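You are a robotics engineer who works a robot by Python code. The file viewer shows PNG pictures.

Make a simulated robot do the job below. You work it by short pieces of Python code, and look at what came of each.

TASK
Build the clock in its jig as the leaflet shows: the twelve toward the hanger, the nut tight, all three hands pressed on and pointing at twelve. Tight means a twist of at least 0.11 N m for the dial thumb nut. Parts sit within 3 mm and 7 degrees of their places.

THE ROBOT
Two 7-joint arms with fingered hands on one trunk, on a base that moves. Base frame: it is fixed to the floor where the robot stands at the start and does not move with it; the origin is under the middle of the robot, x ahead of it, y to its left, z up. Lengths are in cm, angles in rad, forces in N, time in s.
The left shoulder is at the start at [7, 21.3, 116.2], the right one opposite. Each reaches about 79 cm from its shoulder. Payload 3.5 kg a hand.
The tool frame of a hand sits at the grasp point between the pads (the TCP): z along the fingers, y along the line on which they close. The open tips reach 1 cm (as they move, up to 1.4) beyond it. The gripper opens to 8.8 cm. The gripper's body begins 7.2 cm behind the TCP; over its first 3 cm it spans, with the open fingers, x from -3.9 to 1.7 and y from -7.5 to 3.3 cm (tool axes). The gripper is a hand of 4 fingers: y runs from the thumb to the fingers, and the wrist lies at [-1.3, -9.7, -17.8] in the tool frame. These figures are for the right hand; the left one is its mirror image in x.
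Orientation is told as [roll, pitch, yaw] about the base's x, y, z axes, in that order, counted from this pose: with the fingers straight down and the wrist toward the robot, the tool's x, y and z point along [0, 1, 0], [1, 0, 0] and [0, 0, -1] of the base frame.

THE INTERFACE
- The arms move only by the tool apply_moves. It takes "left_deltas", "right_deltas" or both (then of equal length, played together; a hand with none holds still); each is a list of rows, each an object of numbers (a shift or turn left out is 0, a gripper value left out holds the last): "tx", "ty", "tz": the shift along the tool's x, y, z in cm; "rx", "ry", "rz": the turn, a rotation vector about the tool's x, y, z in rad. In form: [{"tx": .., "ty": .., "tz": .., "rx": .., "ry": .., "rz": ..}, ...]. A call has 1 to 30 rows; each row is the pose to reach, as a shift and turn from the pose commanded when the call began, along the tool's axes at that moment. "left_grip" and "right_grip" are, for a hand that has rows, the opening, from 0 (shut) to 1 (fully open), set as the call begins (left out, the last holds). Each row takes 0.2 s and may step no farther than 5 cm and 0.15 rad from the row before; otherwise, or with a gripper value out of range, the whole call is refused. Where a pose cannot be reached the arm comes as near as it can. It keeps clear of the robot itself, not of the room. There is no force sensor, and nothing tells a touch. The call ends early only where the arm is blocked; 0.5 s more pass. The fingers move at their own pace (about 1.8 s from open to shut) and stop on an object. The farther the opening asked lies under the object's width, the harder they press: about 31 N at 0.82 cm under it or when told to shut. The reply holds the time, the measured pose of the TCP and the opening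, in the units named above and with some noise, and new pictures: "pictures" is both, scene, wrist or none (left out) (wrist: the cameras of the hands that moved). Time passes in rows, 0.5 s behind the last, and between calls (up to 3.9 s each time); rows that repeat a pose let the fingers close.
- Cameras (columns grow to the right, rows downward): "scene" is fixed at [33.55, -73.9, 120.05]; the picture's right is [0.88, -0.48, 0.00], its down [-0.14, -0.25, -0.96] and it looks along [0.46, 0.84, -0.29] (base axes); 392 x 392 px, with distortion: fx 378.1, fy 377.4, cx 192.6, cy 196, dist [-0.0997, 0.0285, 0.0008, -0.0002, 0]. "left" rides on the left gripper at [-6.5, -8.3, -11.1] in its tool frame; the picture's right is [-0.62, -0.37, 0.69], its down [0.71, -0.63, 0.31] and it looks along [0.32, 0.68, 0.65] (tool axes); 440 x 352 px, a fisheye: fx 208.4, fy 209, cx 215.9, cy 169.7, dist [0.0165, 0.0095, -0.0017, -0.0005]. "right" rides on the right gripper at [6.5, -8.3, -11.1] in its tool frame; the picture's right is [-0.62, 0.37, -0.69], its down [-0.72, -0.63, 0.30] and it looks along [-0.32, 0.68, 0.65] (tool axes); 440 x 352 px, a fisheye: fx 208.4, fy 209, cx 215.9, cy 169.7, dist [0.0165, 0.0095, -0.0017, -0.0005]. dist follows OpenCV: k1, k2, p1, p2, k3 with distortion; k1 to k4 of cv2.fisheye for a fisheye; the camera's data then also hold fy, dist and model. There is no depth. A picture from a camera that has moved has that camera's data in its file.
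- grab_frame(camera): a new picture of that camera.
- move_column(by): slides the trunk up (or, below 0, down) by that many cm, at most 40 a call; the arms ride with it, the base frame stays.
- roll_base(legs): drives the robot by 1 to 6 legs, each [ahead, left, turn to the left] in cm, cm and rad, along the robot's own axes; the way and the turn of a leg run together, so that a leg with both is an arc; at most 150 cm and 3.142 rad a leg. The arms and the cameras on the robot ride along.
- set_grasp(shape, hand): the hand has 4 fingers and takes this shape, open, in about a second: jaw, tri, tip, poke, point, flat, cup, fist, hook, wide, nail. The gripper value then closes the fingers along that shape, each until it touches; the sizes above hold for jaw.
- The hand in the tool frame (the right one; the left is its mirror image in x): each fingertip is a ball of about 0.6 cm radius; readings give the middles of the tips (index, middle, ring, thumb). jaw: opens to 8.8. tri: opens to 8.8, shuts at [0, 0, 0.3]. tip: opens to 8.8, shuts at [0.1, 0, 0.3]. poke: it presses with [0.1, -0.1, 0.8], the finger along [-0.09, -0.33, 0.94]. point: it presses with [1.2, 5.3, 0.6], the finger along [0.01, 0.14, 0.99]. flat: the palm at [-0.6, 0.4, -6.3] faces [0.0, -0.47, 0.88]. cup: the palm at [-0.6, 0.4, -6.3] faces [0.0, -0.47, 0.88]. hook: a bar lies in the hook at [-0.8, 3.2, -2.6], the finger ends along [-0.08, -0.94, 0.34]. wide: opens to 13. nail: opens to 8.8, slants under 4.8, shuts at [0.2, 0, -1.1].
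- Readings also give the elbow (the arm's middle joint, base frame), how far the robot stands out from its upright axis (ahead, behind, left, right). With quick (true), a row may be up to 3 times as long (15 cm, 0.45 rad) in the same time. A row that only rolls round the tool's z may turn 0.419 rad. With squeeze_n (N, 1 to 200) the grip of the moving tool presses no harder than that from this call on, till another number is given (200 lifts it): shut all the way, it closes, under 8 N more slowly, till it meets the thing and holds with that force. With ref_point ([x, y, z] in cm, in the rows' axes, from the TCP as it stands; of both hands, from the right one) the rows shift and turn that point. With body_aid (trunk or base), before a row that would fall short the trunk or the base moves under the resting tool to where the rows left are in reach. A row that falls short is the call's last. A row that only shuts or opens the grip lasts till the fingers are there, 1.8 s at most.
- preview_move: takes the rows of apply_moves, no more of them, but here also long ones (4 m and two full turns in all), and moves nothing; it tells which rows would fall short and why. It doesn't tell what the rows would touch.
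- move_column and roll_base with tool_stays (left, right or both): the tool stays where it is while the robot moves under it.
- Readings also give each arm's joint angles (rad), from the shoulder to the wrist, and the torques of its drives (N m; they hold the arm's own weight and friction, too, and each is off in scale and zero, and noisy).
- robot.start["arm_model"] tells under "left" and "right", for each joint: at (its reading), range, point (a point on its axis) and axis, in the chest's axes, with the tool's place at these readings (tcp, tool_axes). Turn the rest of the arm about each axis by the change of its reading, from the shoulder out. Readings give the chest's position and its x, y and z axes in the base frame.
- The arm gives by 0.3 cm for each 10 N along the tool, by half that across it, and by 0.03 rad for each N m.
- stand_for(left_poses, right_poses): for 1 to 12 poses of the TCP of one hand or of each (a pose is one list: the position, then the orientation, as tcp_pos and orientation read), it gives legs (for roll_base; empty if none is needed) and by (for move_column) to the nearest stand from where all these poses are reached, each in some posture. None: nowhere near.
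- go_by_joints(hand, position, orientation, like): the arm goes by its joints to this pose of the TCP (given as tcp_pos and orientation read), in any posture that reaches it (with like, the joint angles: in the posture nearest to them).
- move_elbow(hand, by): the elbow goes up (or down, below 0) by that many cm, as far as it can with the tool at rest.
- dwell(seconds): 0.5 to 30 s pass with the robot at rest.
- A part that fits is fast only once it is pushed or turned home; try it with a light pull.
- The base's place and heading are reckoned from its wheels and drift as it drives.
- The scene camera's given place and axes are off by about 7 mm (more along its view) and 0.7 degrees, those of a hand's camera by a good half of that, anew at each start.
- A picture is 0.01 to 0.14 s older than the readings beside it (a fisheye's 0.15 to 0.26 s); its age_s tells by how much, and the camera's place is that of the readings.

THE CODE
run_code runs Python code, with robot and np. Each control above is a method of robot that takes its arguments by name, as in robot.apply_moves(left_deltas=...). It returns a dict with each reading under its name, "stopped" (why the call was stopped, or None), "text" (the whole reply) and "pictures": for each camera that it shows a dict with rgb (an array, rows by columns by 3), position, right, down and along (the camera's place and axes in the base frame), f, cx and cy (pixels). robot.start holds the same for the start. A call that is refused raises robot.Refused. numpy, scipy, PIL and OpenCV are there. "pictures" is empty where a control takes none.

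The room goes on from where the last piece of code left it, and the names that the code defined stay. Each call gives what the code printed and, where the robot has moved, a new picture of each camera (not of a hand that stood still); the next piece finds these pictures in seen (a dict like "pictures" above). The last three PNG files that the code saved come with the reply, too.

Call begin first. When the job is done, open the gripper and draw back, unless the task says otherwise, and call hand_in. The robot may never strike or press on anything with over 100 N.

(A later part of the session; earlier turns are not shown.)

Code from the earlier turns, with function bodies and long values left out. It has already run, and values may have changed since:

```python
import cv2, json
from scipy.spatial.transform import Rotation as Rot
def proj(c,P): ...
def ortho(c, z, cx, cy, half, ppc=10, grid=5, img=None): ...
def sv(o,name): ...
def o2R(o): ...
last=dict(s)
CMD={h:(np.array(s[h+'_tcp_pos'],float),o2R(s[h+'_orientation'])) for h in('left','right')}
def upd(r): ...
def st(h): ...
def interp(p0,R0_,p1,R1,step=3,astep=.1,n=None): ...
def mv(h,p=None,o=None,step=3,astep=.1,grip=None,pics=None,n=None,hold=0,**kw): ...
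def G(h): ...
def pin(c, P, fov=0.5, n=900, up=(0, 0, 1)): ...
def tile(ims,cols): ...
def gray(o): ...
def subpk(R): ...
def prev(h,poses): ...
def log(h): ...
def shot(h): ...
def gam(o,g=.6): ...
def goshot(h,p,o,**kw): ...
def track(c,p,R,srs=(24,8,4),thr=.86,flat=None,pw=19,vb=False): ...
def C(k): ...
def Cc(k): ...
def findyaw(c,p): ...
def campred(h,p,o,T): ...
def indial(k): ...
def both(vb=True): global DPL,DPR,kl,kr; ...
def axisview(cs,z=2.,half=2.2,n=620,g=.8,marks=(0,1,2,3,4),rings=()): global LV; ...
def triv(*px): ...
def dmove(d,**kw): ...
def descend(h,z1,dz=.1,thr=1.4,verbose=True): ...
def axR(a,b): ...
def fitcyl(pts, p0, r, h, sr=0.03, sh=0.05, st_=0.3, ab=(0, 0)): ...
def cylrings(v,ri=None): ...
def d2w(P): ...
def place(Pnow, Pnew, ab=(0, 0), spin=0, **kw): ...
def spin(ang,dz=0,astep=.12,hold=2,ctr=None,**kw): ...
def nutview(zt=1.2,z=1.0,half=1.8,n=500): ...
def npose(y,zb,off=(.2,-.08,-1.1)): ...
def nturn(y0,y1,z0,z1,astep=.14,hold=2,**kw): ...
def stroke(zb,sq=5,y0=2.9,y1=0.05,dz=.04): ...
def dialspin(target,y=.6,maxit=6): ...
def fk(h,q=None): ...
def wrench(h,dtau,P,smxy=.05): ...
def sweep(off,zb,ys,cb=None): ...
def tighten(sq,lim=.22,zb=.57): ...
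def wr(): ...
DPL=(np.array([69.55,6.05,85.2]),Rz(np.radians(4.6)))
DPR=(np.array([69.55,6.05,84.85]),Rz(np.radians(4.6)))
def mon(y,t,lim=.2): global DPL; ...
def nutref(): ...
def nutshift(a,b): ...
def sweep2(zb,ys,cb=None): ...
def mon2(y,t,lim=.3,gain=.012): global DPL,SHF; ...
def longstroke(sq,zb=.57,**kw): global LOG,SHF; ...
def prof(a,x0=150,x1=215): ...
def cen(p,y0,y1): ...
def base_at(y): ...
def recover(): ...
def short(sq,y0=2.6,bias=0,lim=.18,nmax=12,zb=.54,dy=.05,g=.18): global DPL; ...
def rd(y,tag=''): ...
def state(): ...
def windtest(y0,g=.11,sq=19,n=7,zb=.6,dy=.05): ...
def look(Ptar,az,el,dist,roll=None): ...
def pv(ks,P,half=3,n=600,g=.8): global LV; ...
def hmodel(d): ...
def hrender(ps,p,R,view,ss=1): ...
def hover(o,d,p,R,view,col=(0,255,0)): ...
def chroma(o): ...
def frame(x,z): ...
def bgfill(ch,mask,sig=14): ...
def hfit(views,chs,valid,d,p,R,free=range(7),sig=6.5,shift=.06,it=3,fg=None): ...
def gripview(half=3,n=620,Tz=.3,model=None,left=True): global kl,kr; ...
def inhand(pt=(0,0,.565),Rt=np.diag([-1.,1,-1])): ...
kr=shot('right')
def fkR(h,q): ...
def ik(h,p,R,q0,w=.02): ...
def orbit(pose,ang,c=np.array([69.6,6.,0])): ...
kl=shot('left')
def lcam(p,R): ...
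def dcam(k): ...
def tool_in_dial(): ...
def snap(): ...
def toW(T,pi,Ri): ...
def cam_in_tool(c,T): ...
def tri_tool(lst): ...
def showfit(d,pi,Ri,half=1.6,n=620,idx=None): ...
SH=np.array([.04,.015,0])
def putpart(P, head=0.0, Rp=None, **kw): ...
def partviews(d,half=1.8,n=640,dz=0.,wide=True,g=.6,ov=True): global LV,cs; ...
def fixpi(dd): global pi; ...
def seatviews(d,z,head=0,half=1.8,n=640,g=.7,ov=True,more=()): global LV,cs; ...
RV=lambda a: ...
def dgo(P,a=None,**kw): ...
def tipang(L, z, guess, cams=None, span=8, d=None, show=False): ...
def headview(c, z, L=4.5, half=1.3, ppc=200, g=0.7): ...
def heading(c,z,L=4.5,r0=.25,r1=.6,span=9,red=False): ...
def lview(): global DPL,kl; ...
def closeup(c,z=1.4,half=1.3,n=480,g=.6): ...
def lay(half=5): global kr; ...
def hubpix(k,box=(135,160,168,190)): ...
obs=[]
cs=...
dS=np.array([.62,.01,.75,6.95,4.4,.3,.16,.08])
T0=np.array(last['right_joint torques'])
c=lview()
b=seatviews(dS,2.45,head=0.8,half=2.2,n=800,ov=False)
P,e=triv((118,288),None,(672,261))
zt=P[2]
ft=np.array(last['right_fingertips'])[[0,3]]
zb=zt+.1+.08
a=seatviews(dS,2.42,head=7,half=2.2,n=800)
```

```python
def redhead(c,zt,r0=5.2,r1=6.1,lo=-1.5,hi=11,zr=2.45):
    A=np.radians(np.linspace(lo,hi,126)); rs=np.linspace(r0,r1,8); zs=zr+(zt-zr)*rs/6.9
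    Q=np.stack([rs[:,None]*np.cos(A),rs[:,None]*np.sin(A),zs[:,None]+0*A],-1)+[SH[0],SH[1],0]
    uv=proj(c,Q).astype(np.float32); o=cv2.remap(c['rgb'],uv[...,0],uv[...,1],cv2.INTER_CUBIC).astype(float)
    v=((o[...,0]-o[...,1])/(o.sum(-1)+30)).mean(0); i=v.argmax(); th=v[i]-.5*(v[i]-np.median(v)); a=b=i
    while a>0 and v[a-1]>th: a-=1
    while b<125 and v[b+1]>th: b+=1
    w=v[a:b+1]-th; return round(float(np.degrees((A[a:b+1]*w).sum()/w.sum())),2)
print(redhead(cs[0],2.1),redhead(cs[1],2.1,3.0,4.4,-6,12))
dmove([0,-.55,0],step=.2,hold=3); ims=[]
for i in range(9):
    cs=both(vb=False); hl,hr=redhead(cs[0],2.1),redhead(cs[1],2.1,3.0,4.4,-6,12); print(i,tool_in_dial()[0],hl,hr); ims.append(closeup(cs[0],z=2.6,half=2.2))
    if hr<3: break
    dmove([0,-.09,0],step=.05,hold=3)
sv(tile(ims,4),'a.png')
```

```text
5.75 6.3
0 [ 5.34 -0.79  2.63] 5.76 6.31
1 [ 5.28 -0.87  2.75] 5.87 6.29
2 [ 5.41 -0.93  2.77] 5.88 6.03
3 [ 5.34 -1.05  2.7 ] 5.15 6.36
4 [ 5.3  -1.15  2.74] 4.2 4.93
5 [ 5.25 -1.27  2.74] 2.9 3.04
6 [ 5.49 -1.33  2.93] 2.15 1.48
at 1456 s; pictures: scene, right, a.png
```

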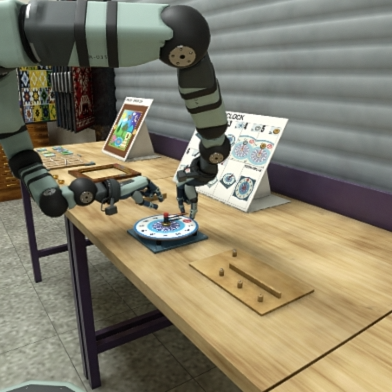

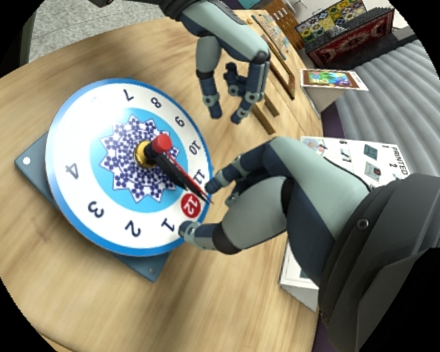

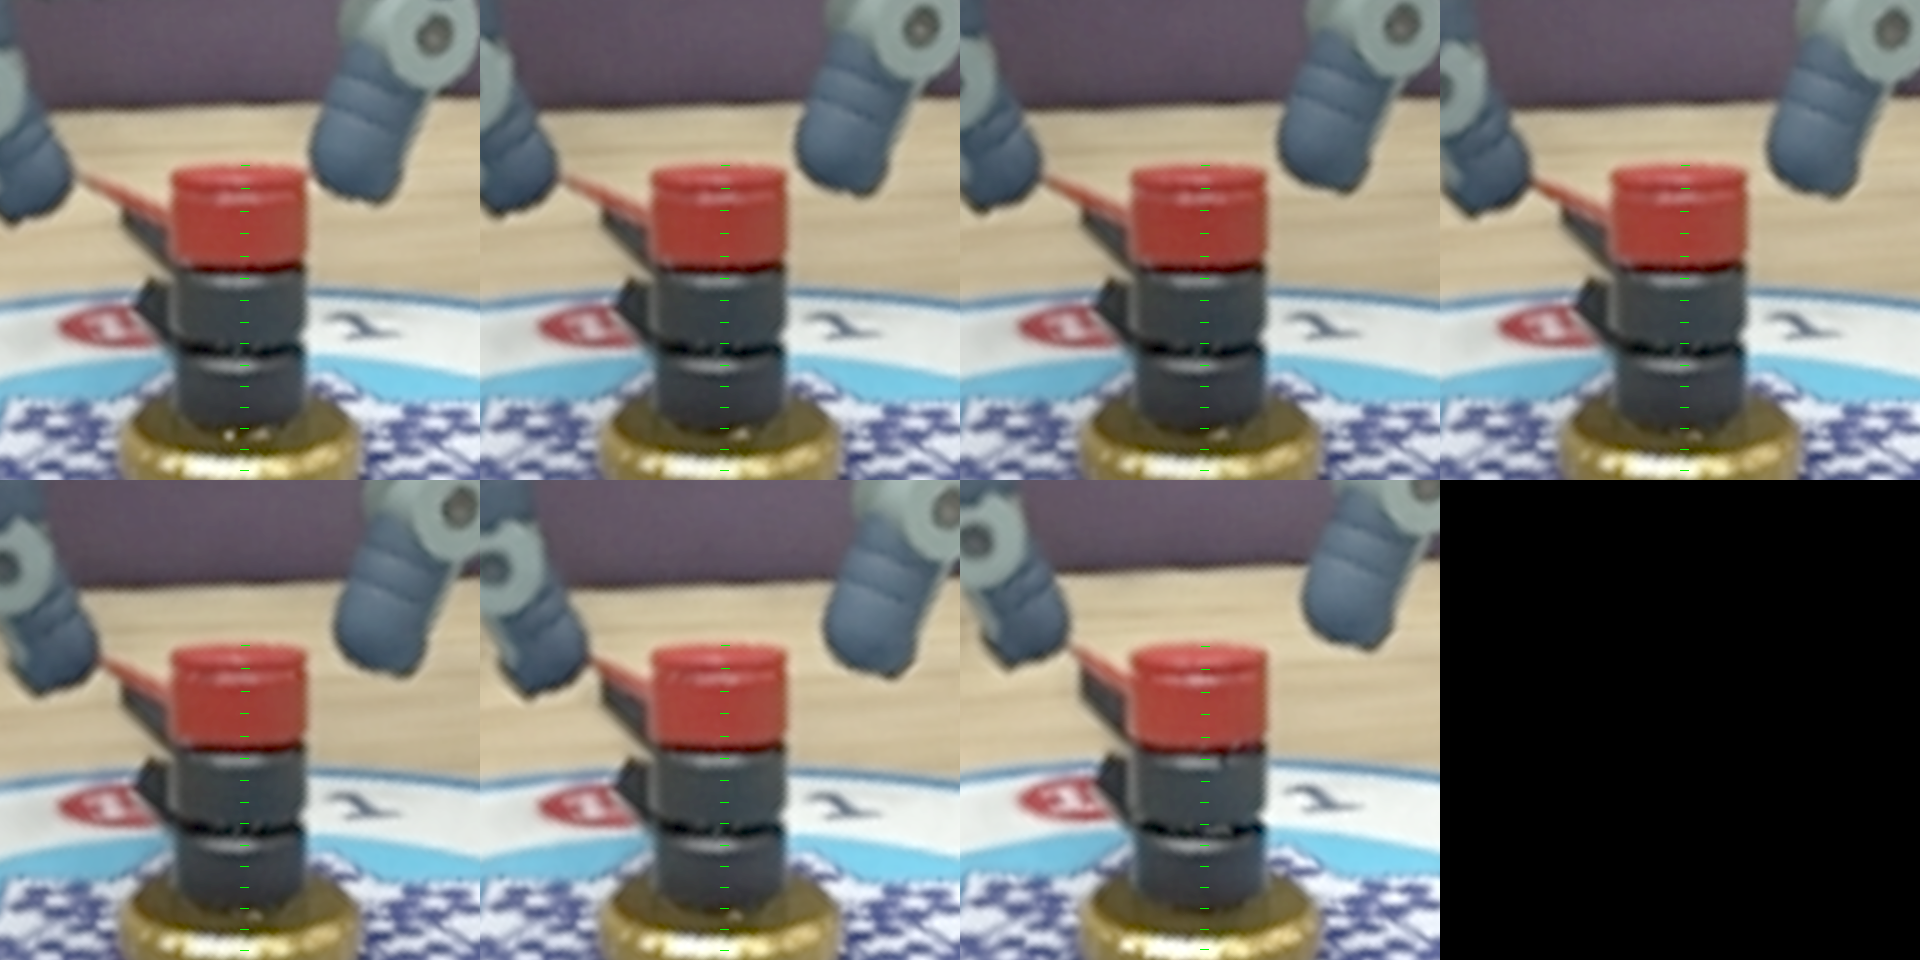

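```python
print(DPL[0],np.degrees(Rot.from_matrix(DPL[1]).as_euler('xyz')),DPR[0],np.degrees(Rot.from_matrix(DPR[1]).as_euler('xyz')))
k0=(kl,kr)
cs=both(); log('right'); log('left')
sv(tile([kl['rgb'],kr['rgb'],k0[0]['rgb'],k0[1]['rgb']],2),'a.png')
sv(tile(seatviews(dS,2.42,head=2,half=2.4,n=800,ov=False)[::2],2),'b.png')
```

```text
[69.29  5.82 84.84] [-0.21 -0.26  3.85] [69.41  6.14 84.61] [ 0.15 -0.07  3.69]
n 21 med px 0.03 pos [69.29  5.82 84.84] rpy [-0.21 -0.26  3.85]
n 21 med px 0.053 pos [69.41  6.14 84.61] rpy [ 0.15 -0.08  3.69]
[74.97  5.16 87.54] [-0.13 -0.19  0.05] [-0.003, 0.0, 0.002] tq [19.75, -0.52, 3.68, -1.2, -0.57, -0.23, -0.04] ftz [ 0.31 -3.87 -4.65  0.16] op 3.17
[71.2 15.4 87.7] [-0.12  0.02 -0.04] [0.001, 0.005, -0.003] tq [5.43, -4.67, 2.47, 4.41, -0.41, -0.7, -0.07] ftz [ 0.34 -3.86 -4.59  0.35] op 0.81
dial [69.29  5.82 84.84] [-0.21 -0.26  3.84]
at 1456 s; pictures: a.png, b.png
```

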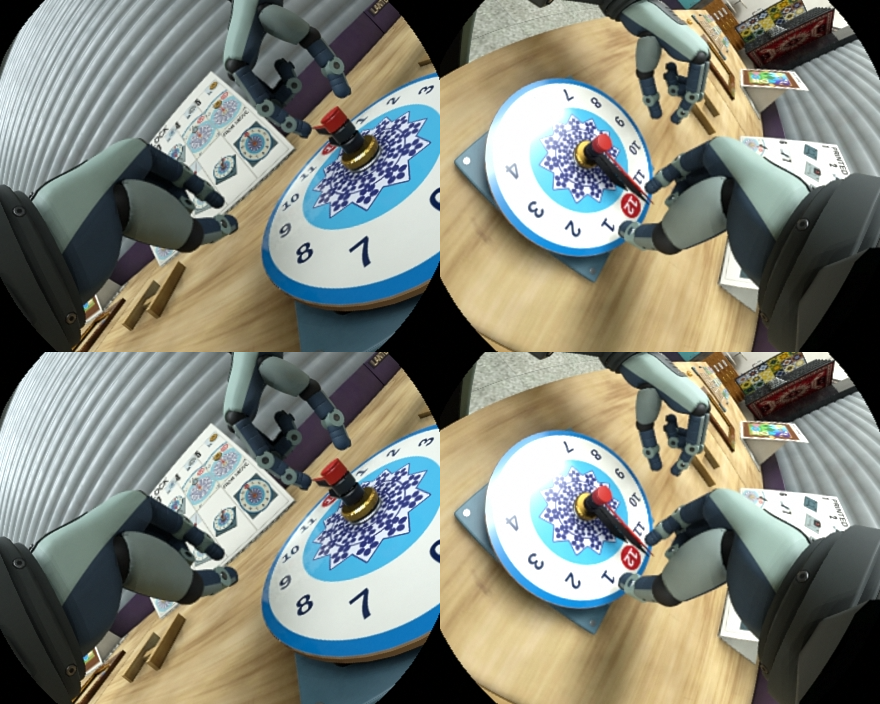

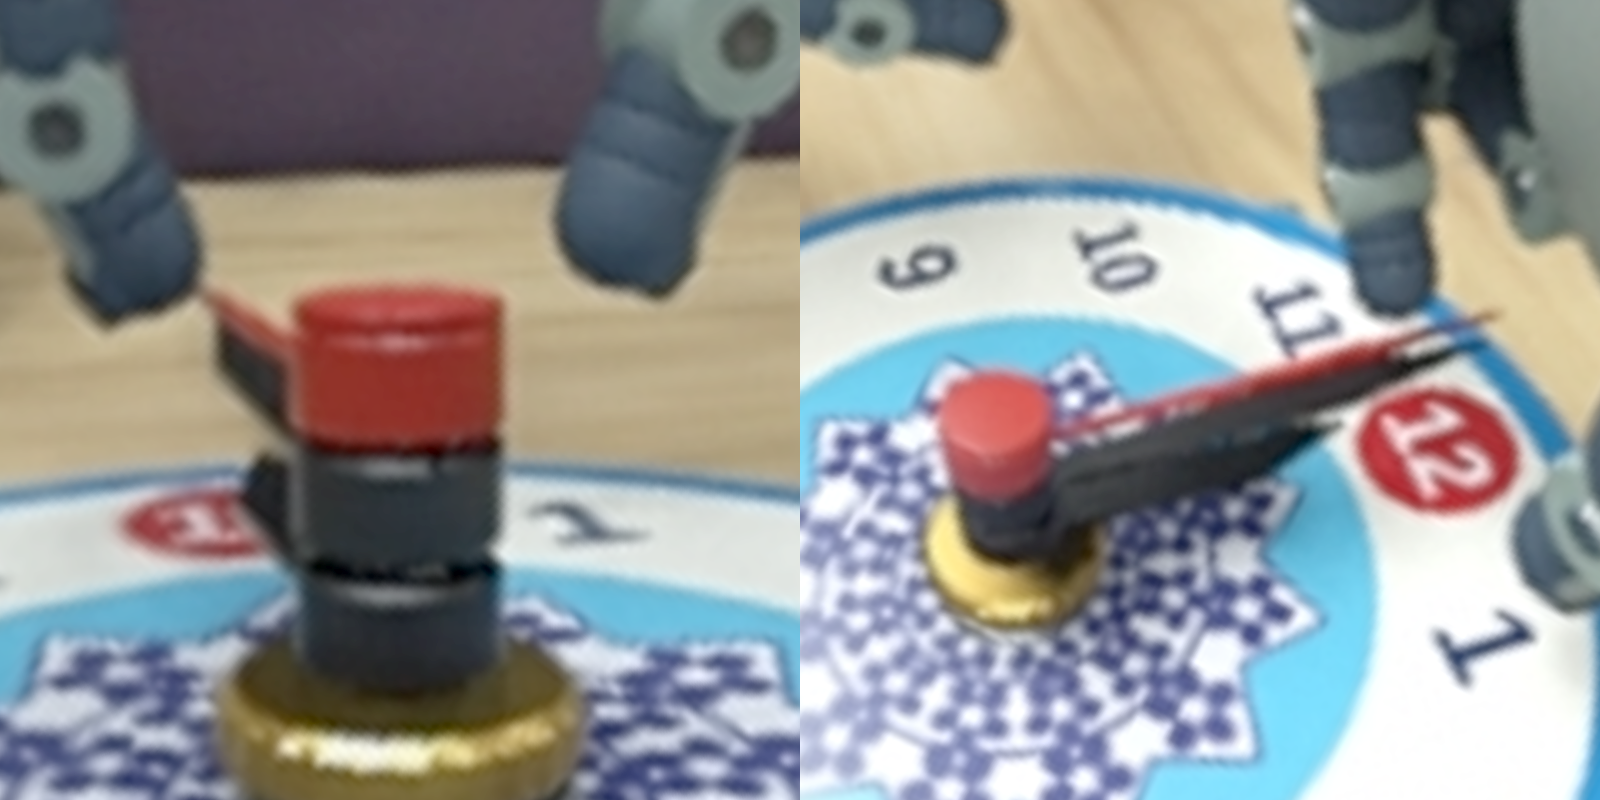

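```python
old=obs[0][0][0]['rgb']; new=kl['rgb']; print(last['chest position'],last['chest axes'])
def shift(a,b,box,sr=8):
    x0,y0,x1,y1=box; A=cv2.resize(gray(a),None,fx=4,fy=4,interpolation=cv2.INTER_CUBIC); B=cv2.resize(gray(b),None,fx=4,fy=4,interpolation=cv2.INTER_CUBIC)
    k=subpk(cv2.matchTemplate(B[4*(y0-sr):4*(y1+sr),4*(x0-sr):4*(x1+sr)],A[4*y0:4*y1,4*x0:4*x1],cv2.TM_CCOEFF_NORMED)); return None if not k else (round(k[0]/4-sr,2),round(k[1]/4-sr,2),round(k[2],2))
for nm,box in [('dial 7/8',(290,225,375,275)),('rails',(120,262,190,330)),('leaflet',(215,125,275,180)),('own fingers',(190,190,240,245)),('jig edge',(280,312,312,343))]: print(nm,shift(old,new,box))
sv(tile([gam(cv2.resize(im[240:352,250:440],None,fx=5,fy=5,interpolation=cv2.INTER_CUBIC),.55) for im in (old,new)],2),'a.png')
```

```text
[26.45, 12.73, 125.82] [[0.9998, 0.0208, -0.0027], [-0.0208, 0.9998, 0.0006], [0.0027, -0.0005, 1.0]]
dial 7/8 (np.float32(3.43), np.float32(3.46), 0.95)
rails (np.float32(0.41), np.float32(0.47), 0.99)
leaflet (np.float32(0.57), np.float32(0.65), 0.98)
own fingers (np.float32(0.17), np.float32(0.16), 0.99)
jig edge (np.float32(1.82), np.float32(2.72), 0.97)
at 1456 s; pictures: a.png
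```

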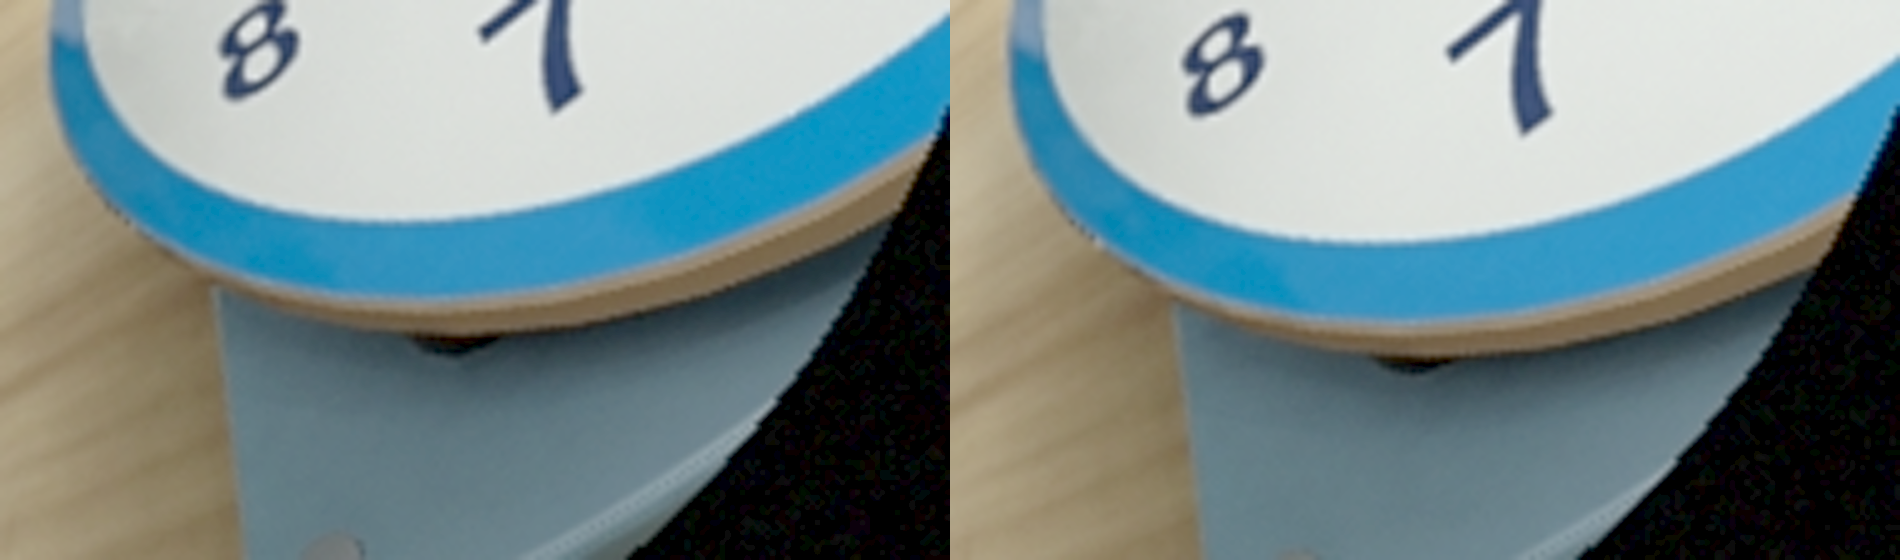

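```python
dmove([0,.6,0],step=.15); dmove([0,0,4.5],step=1,hold=2); cs=both(vb=False); print(redhead(cs[0],2.1))
dgo([0,0,7.5],np.pi/2,step=1.5); upd(robot.set_grasp(shape='poke',hand='right')); print(last['right_fingertips'],last['right_opening'])
mv('right',hold=4); cs=both(vb=False); ft=np.array(last['right_fingertips']); print(ft)
Rr=RV(np.pi/2); mv('right',d2w(SH+[0,0,4.6])-Rr@ft[0],Rr,step=.8,hold=4); log('right')
a=seatviews(dS,2.42,head=2,half=2.6,n=800,ov=False); T=tool_in_dial(); print(T[0]+T[1]@ft[0])
sv(tile(a[:2],2),'a.png')
```

```text
2.17
[[0.18, 0.33, 0.33], [-0.8, -0.39, -3.55], [-2.06, -0.59, -4.25], [0.8, 0.24, -3.29]] 0.01
[[ 0.18  0.01  0.16]
 [-0.84 -0.26 -3.86]
 [-2.11 -0.59 -4.7 ]
 [ 0.44 -0.33 -3.55]]
[69.79  6.27 89.64] [-0.12 -0.18 -0.1 ] [-0.001, -0.003, -0.001] tq [17.31, -0.92, 3.69, -0.71, -0.65, -0.22, -0.05] ftz [ 0.16 -3.86 -4.7  -3.55] op 0.01
dial [69.4   5.82 85.02] [-0.31 -0.3   3.86]
[0.05 0.13 4.6 ]
at 1464 s; pictures: scene, right, a.png
```

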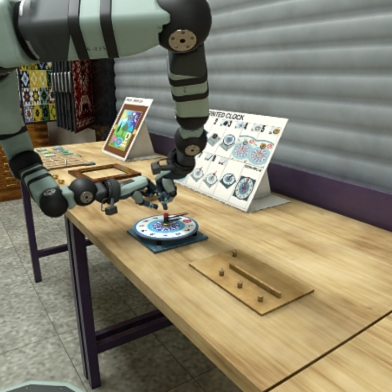

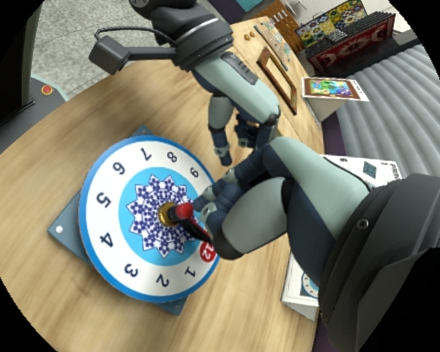

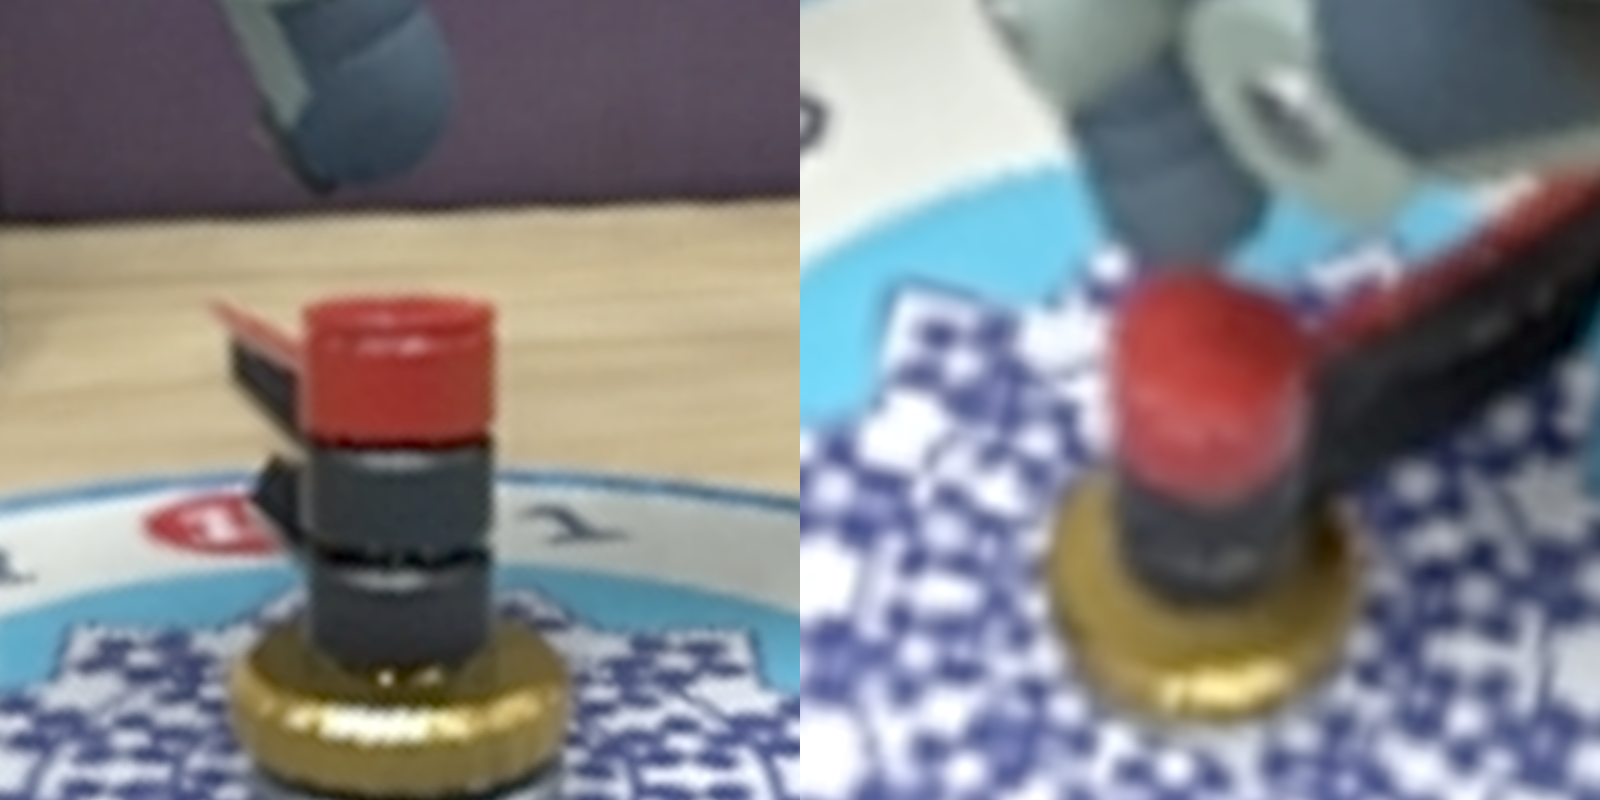

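```python
dmove([.04,-.38,0],step=.2); dmove([0,0,-.55],step=.2,hold=3); T0=np.array(last['right_joint torques']); ims=[closeup(lview(),z=2.9,half=2)]
for i in range(14):
    dmove([0,0,-.1],hold=2); dT=np.array(last['right_joint torques'])-T0; F=-dT[0]/.48; c=lview()
    print(i,'F~',round(F,1),dT[:4],last['right_fingertips'][0],DPL[0],np.degrees(Rot.from_matrix(DPL[1]).as_euler('xyz')))
    if F>1.5: ims.append(closeup(c,z=2.9,half=2))
    if F>11.5 or DPL[1][2,2]<.9997: break
sv(tile(ims[:1]+ims[1:][-7:],4),'a.png')
```

```text
0 F~ -0.6 [ 0.31 -0.07  0.02  0.  ] [0.18, 0.01, 0.16] [69.39  5.82 85.03] [-0.3  -0.3   3.86]
1 F~ 0.9 [-0.45 -0.16 -0.05 -0.09] [0.19, -0.12, 0.18] [69.39  5.82 85.02] [-0.31 -0.31  3.86]
2 F~ 2.6 [-1.27 -0.41 -0.59 -0.11] [0.19, -0.12, 0.18] [69.42  5.84 85.02] [-0.32 -0.31  3.88]
3 F~ 6.8 [-3.28 -0.75 -1.01 -0.62] [0.18, 0.07, 0.19] [69.43  5.82 85.01] [-0.32 -0.31  3.85]
4 F~ 7.5 [-3.6  -0.63 -1.26  0.63] [0.22, -0.07, 0.14] [69.42  5.86 85.01] [-0.37 -0.33  3.82]
5 F~ 9.0 [-4.31 -0.68 -2.13  0.17] [0.22, -0.07, 0.14] [69.45  5.87 84.99] [-0.35 -0.33  3.79]
6 F~ 10.7 [-5.13 -0.83 -2.17  0.48] [0.22, -0.07, 0.14] [69.44  5.88 85.  ] [-0.37 -0.34  3.82]
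7 F~ 12.0 [-5.78 -0.62 -2.65  0.39] [0.22, -0.07, 0.14] [69.48  5.87 84.97] [-0.36 -0.3   3.84]
at 1473 s; pictures: scene, right, a.png
```

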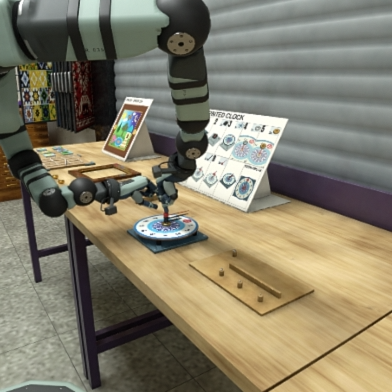

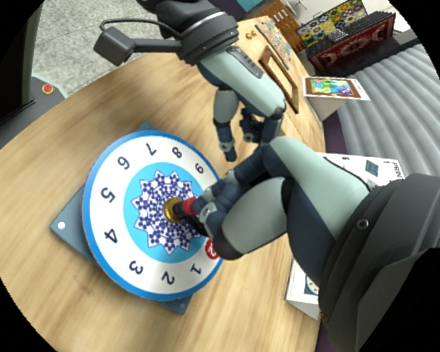

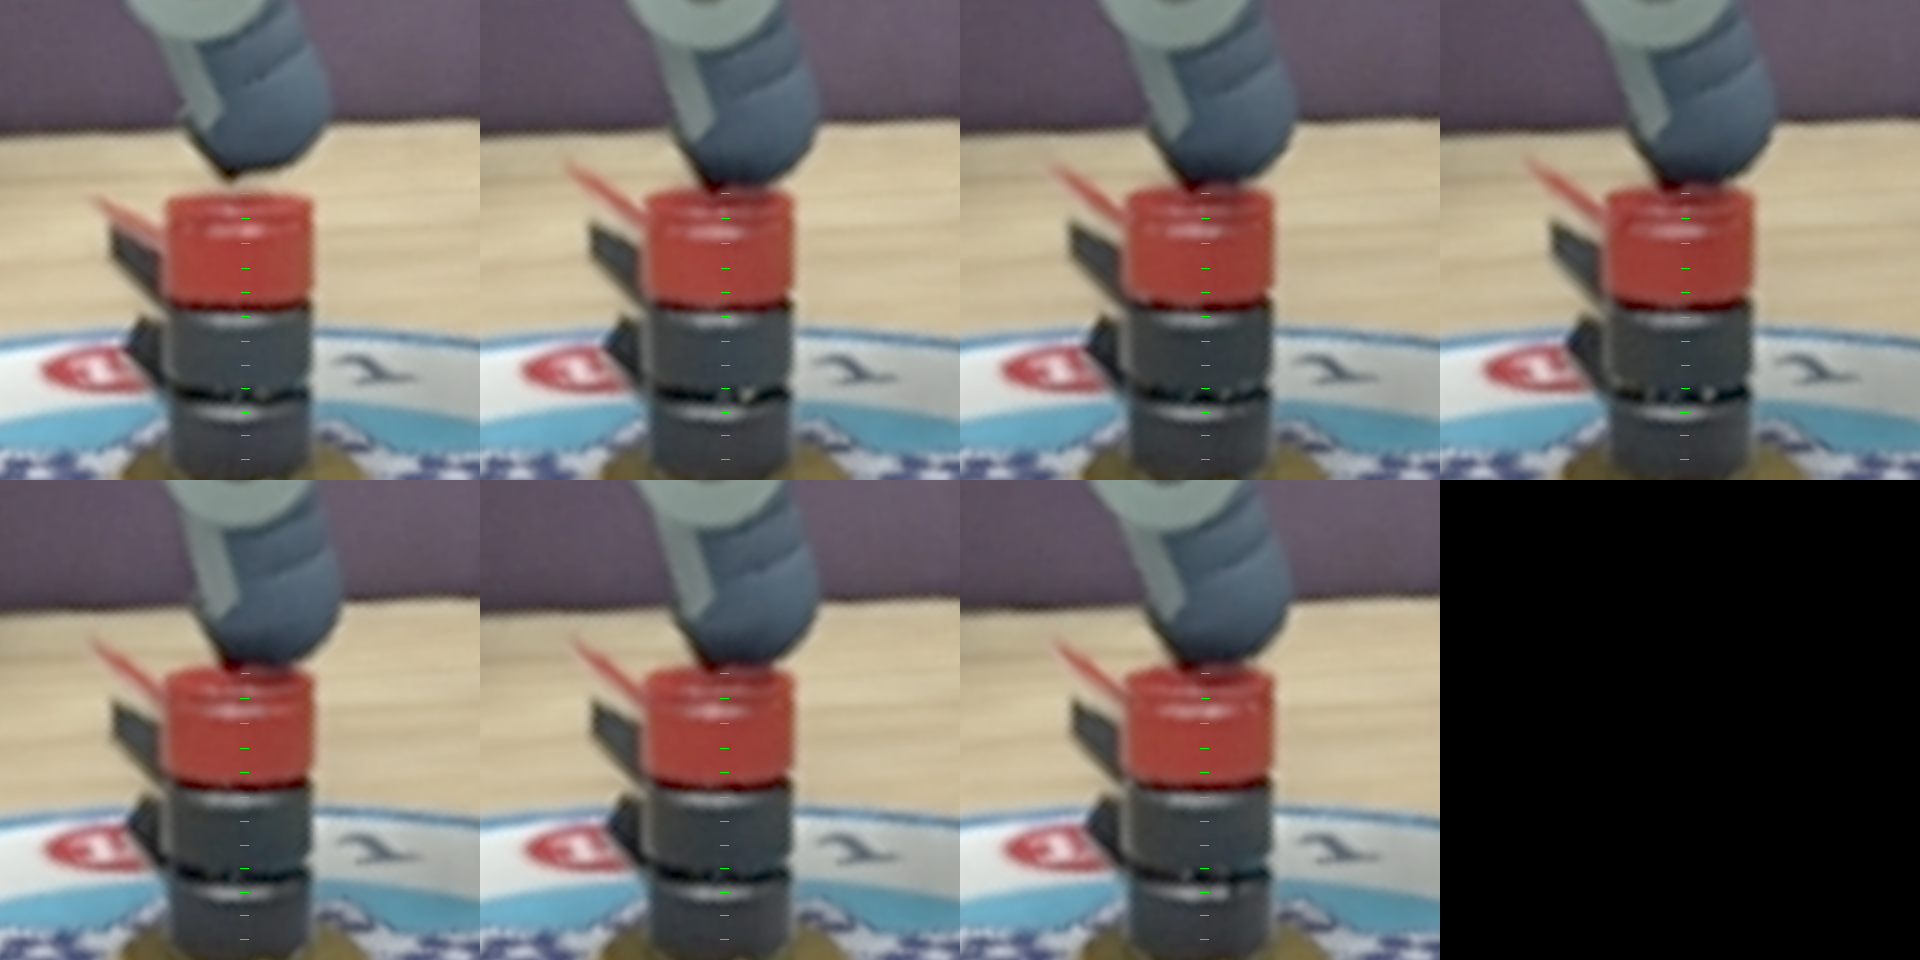

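```python
dmove([0,0,1.0],step=.2); dmove([0,0,2.5],step=.8,hold=3)
c=lview(); print(DPL[0],np.degrees(Rot.from_matrix(DPL[1]).as_euler('xyz')),redhead(c,2.55,zr=2.55))
sv(tile([ims[0],ims[-1],closeup(c,z=2.9,half=2)],3),'a.png')
```

```text
[69.4   5.85 85.02] [-0.33 -0.31  3.84] 2.24
at 1476 s; pictures: scene, right, a.png
```

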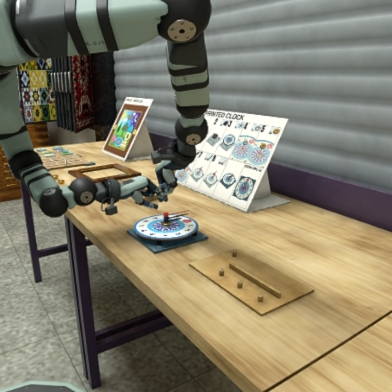

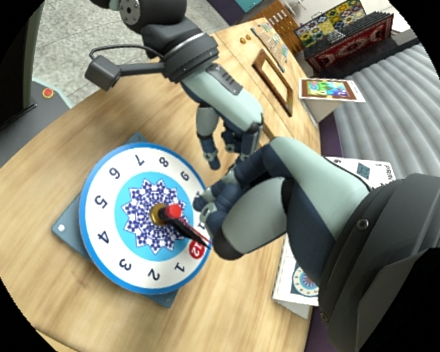

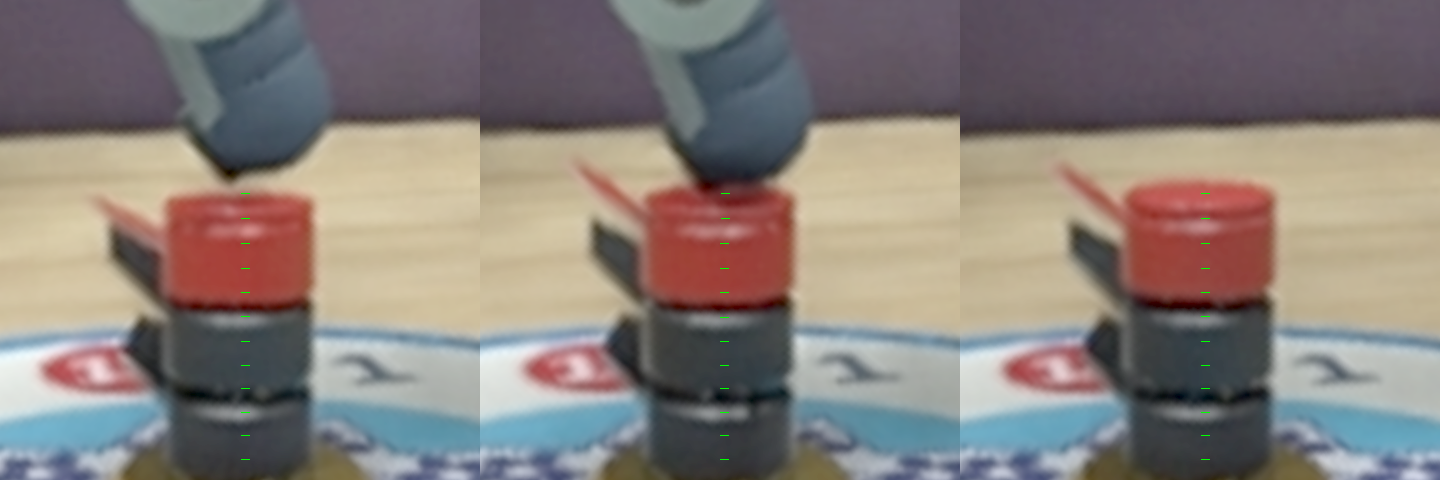

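```python
dmove([0,0,1.5],step=1)
upd(robot.set_grasp(shape='tip',hand='right')); mv('right',grip=.28,hold=6)
dgo([SH[0]+.08,SH[1],5],np.pi/2-.1,step=.8,hold=3); cs=both(vb=False); print(tool_in_dial()[0],np.array(last['right_fingertips'])[[0,3]].tolist())
dgo([SH[0]+.08,SH[1]+.08,3.25],step=.4,hold=3); cs=both(vb=False); print(tool_in_dial()[0]); ims=[closeup(cs[0],z=2.6,half=2.2)]
mv('right',grip=0,hold=9,squeeze_n=2.5); c=lview(); ims.append(closeup(c,z=2.6,half=1.5)); print(DPL[0],np.degrees(Rot.from_matrix(DPL[1]).as_euler('xyz')),np.array(last['right_fingertips'])[[0,3]].tolist()); zz=DPL[0][2]; up=0
for i in range(4):
    dmove([0,0,.12],hold=3); up+=.12; c=lview(); ims.append(closeup(c,z=2.6,half=1.5)); print(DPL[0],np.degrees(Rot.from_matrix(DPL[1]).as_euler('xyz')),last['right_opening'])
    if DPL[0][2]>zz+.15: break
dmove([0,0,-up],step=.1,hold=3); c=lview(); print(DPL[0],np.degrees(Rot.from_matrix(DPL[1]).as_euler('xyz')))
mv('right',grip=.28,hold=8); dmove([0,0,3.2],step=.6,hold=3)
c=lview(); ims.append(closeup(c,z=2.6,half=1.9)); print(DPL[0],np.degrees(Rot.from_matrix(DPL[1]).as_euler('xyz')),redhead(c,2.55,zr=2.55))
sv(tile(ims,4),'a.png')
```

```text
[-0.02  0.07  5.02] [[-0.06, 1.77, 0.28], [0.01, -1.92, 0.2]]
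[0.16 0.03 3.36]
[69.38  5.86 85.03] [-0.35 -0.34  3.86] [[0.15, 0.89, 0.44], [0.01, -1.15, 0.26]]
[69.37  5.85 85.05] [-0.32 -0.68  3.85] 0.63
[69.4   5.84 85.11] [-0.48 -1.3   3.4 ] 0.63
[69.38  5.88 85.19] [-1.76 -0.99  3.42] 0.62
[69.39  5.88 85.04] [-0.54 -0.35  3.86]
[69.39  5.85 85.03] [-0.32 -0.33  3.85] 2.14
at 1497 s; pictures: scene, right, a.png
```

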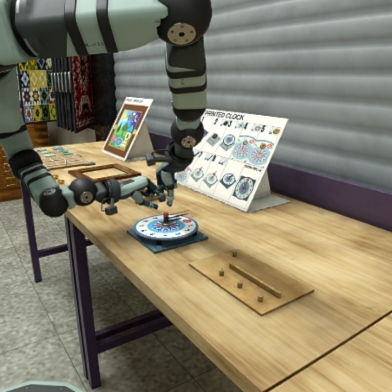

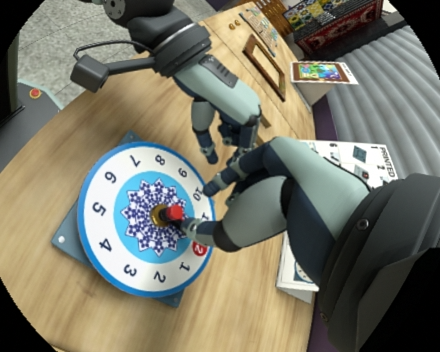

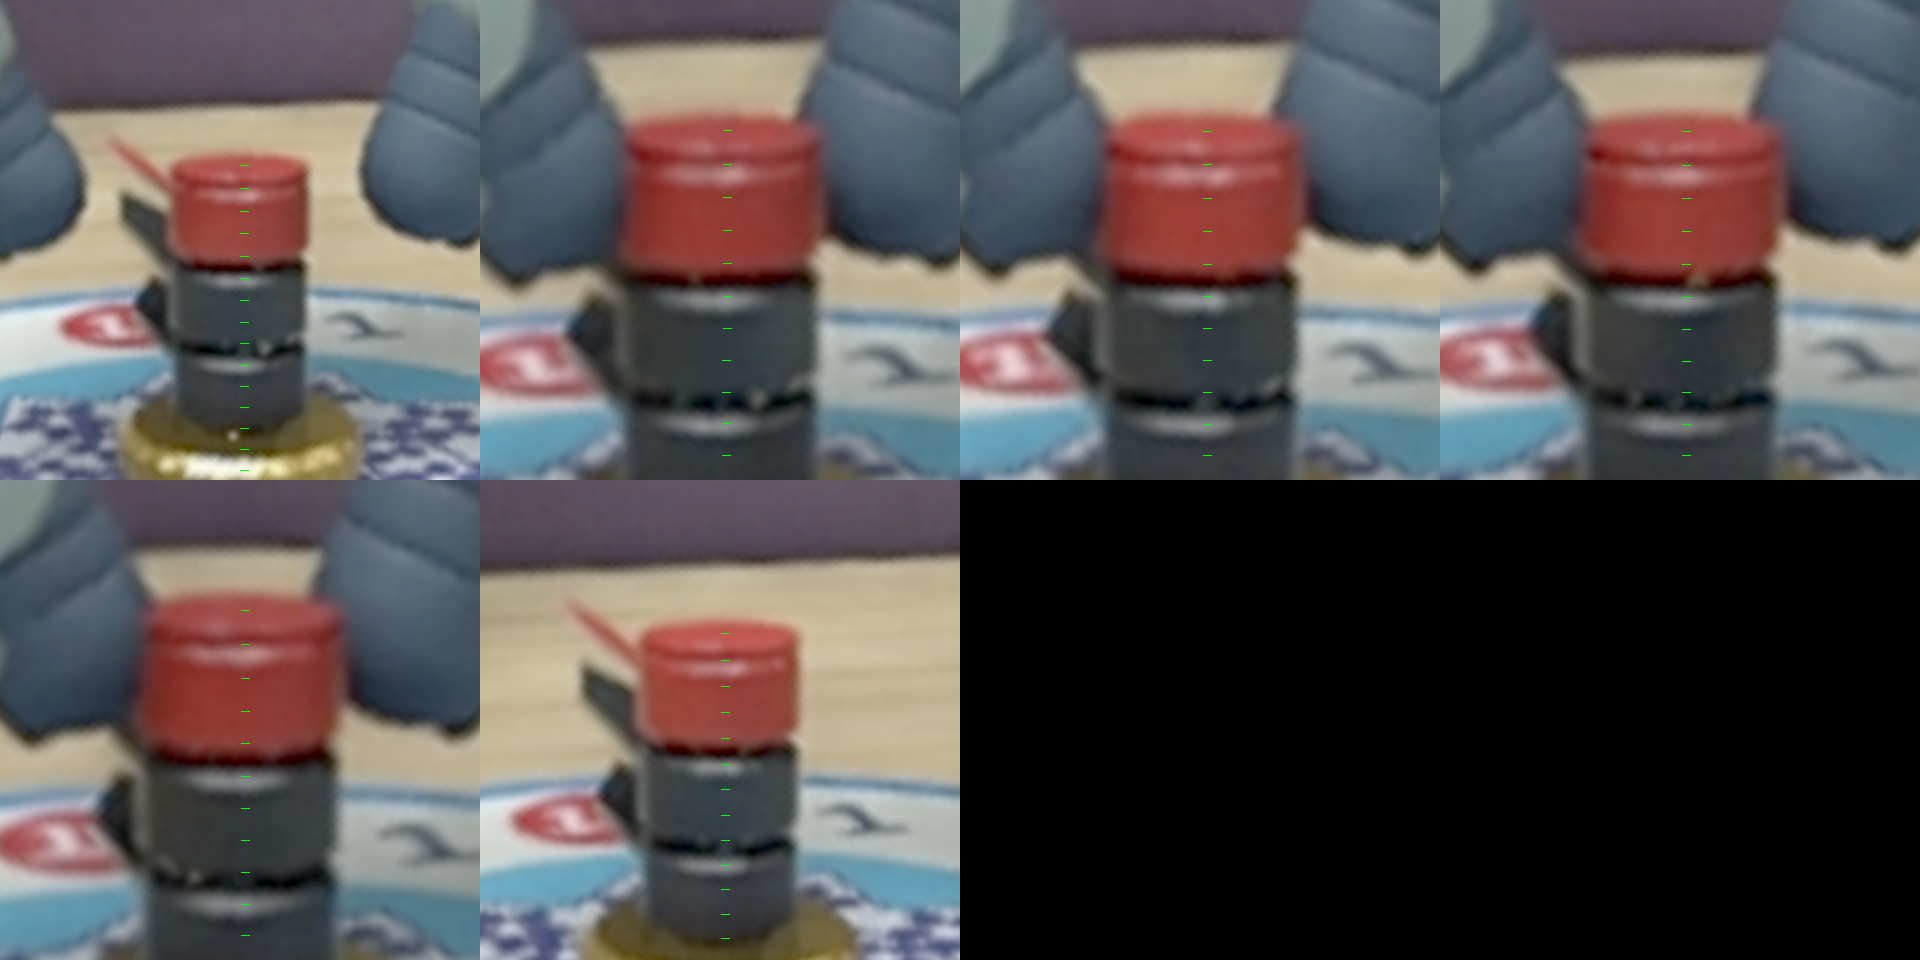

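```python
dmove([0,0,2],step=1)
kt=[]
for p,y in [((74.5,14.5-8,93),1.55),((75.5,3,94),.9)]:
    k=goshot('right',p,[0,0,y]); 
    if k is not None: kt.append(k); print(Cc(k)['position'])
ims=[]
for k in kt:
    D=track(Cc(k),*DPR,vb=True,flat=.02); k['D']=D; c=indial(k)
    o=np.ascontiguousarray(gam(ortho(c,-2.25,0,0,11,40,0),.7)); 
    cv2.drawMarker(o,(440,440),(0,255,0),cv2.MARKER_CROSS,15,1); ims.append(o)
sv(tile(ims,2),'a.png')
```

```text
[ 67.84  -1.86 104.76]
[ 65.14   0.37 105.76]
n 25 med px 0.039 pos [69.82  6.19 84.96] rpy [ 0.15 -0.13  3.78]
n 27 med px 0.024 pos [69.67  6.08 84.85] rpy [ 0.13 -0.31  3.63]
at 1501 s; pictures: scene, right, a.png
```

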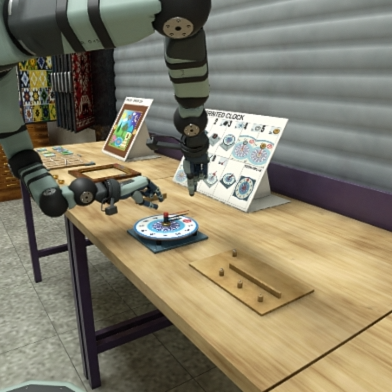

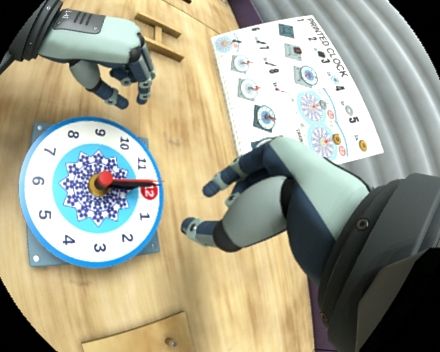

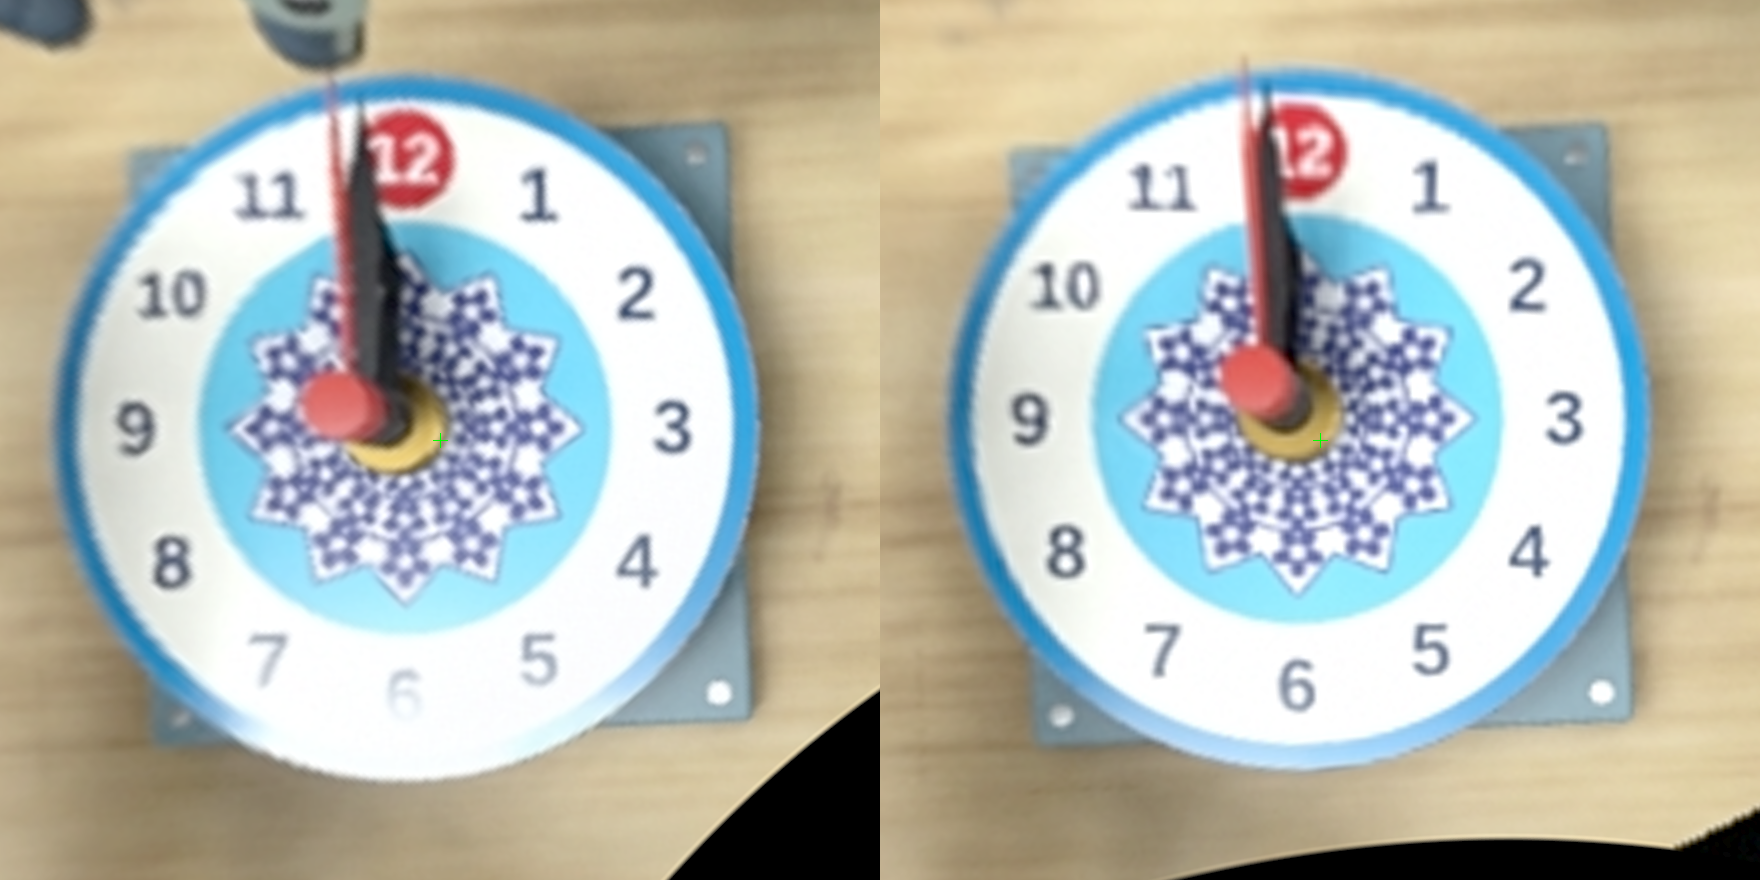

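```python
mv('right',[72,-8,99],[0,0,.9],step=2); mv('right',[62,-22,101],[0,0,.6],step=2.5); st('right'); print(last['right_joint angles'])
for tgt in [([71.2,20,93],[-.1,-.78,.15]),([71,24,96],[-.3,-.7,-.1]),([68,30,100],[-.4,-.6,-.3]),([66,32,100],[-.3,-.5,-.3])]:
    ps=interp(*CMD['left'],np.array(tgt[0],float),o2R(tgt[1]),2,.08,None); print(tgt,prev('left',ps))
```

```text
right t 1505.9 pos [61.74, -22.07, 101.11] ori [-0.001, -0.001, 0.597] open 2.44 | cmd [ 62. -22. 101.] [0.0, 0.0, 0.6]
[2.381, 1.916, 0.944, 2.257, 1.206, -0.005, -1.744]
([71.2, 20, 93], [-0.1, -0.78, 0.15]) left hand would fall short: row 3, 4 (row 3: joint 5, 7 at its end (1 is at the shoulder); short by 0.7 cm and 0.0 rad; another posture of the arm reaches the last pose; with body_aid the robot looks for a place from which the rows are in reach)
([71, 24, 96], [-0.3, -0.7, -0.1]) every row is in reach
([68, 30, 100], [-0.4, -0.6, -0.3]) every row is in reach
([66, 32, 100], [-0.3, -0.5, -0.3]) every row is in reach
at 1506 s; pictures: scene, right
```

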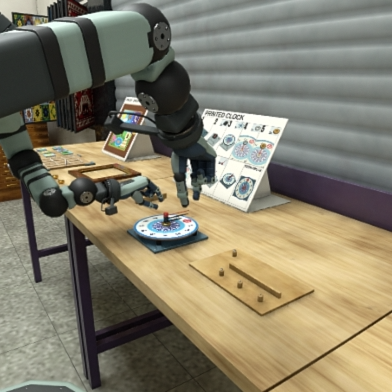

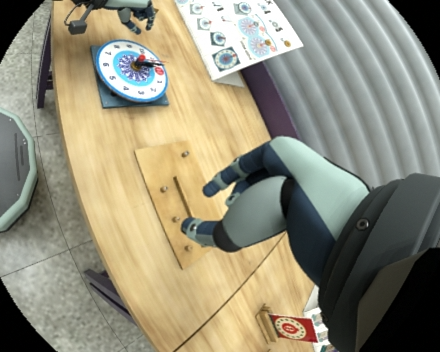

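```python
mv('left',[68,30,100],[-.4,-.6,-.3],step=1.5,astep=.07,hold=2); st('left'); print(last['left_elbow'])
mv('left',grip=1,hold=8,squeeze_n=200); mv('right',grip=1,hold=8); upd(robot.dwell(seconds=3))
kr=shot('right'); kl=shot('left'); sc=G('scene'); P=np.array([69.6,6,85.8])
print(last['left_opening'],last['right_opening'])
sv(tile([pin(sc,P,.26,640)]+pv([kr,kl],P,10,640),3),'a.png')
```

```text
left t 1509.6 pos [68.03, 30.02, 100.01] ori [-0.4, -0.598, -0.304] open 0.82 | cmd [ 68.  30. 100.] [-0.4, -0.6, -0.3]
[36.89, 62.83, 120.04]
8.03 8.06
at 1530 s; pictures: scene, right, left, a.png
```

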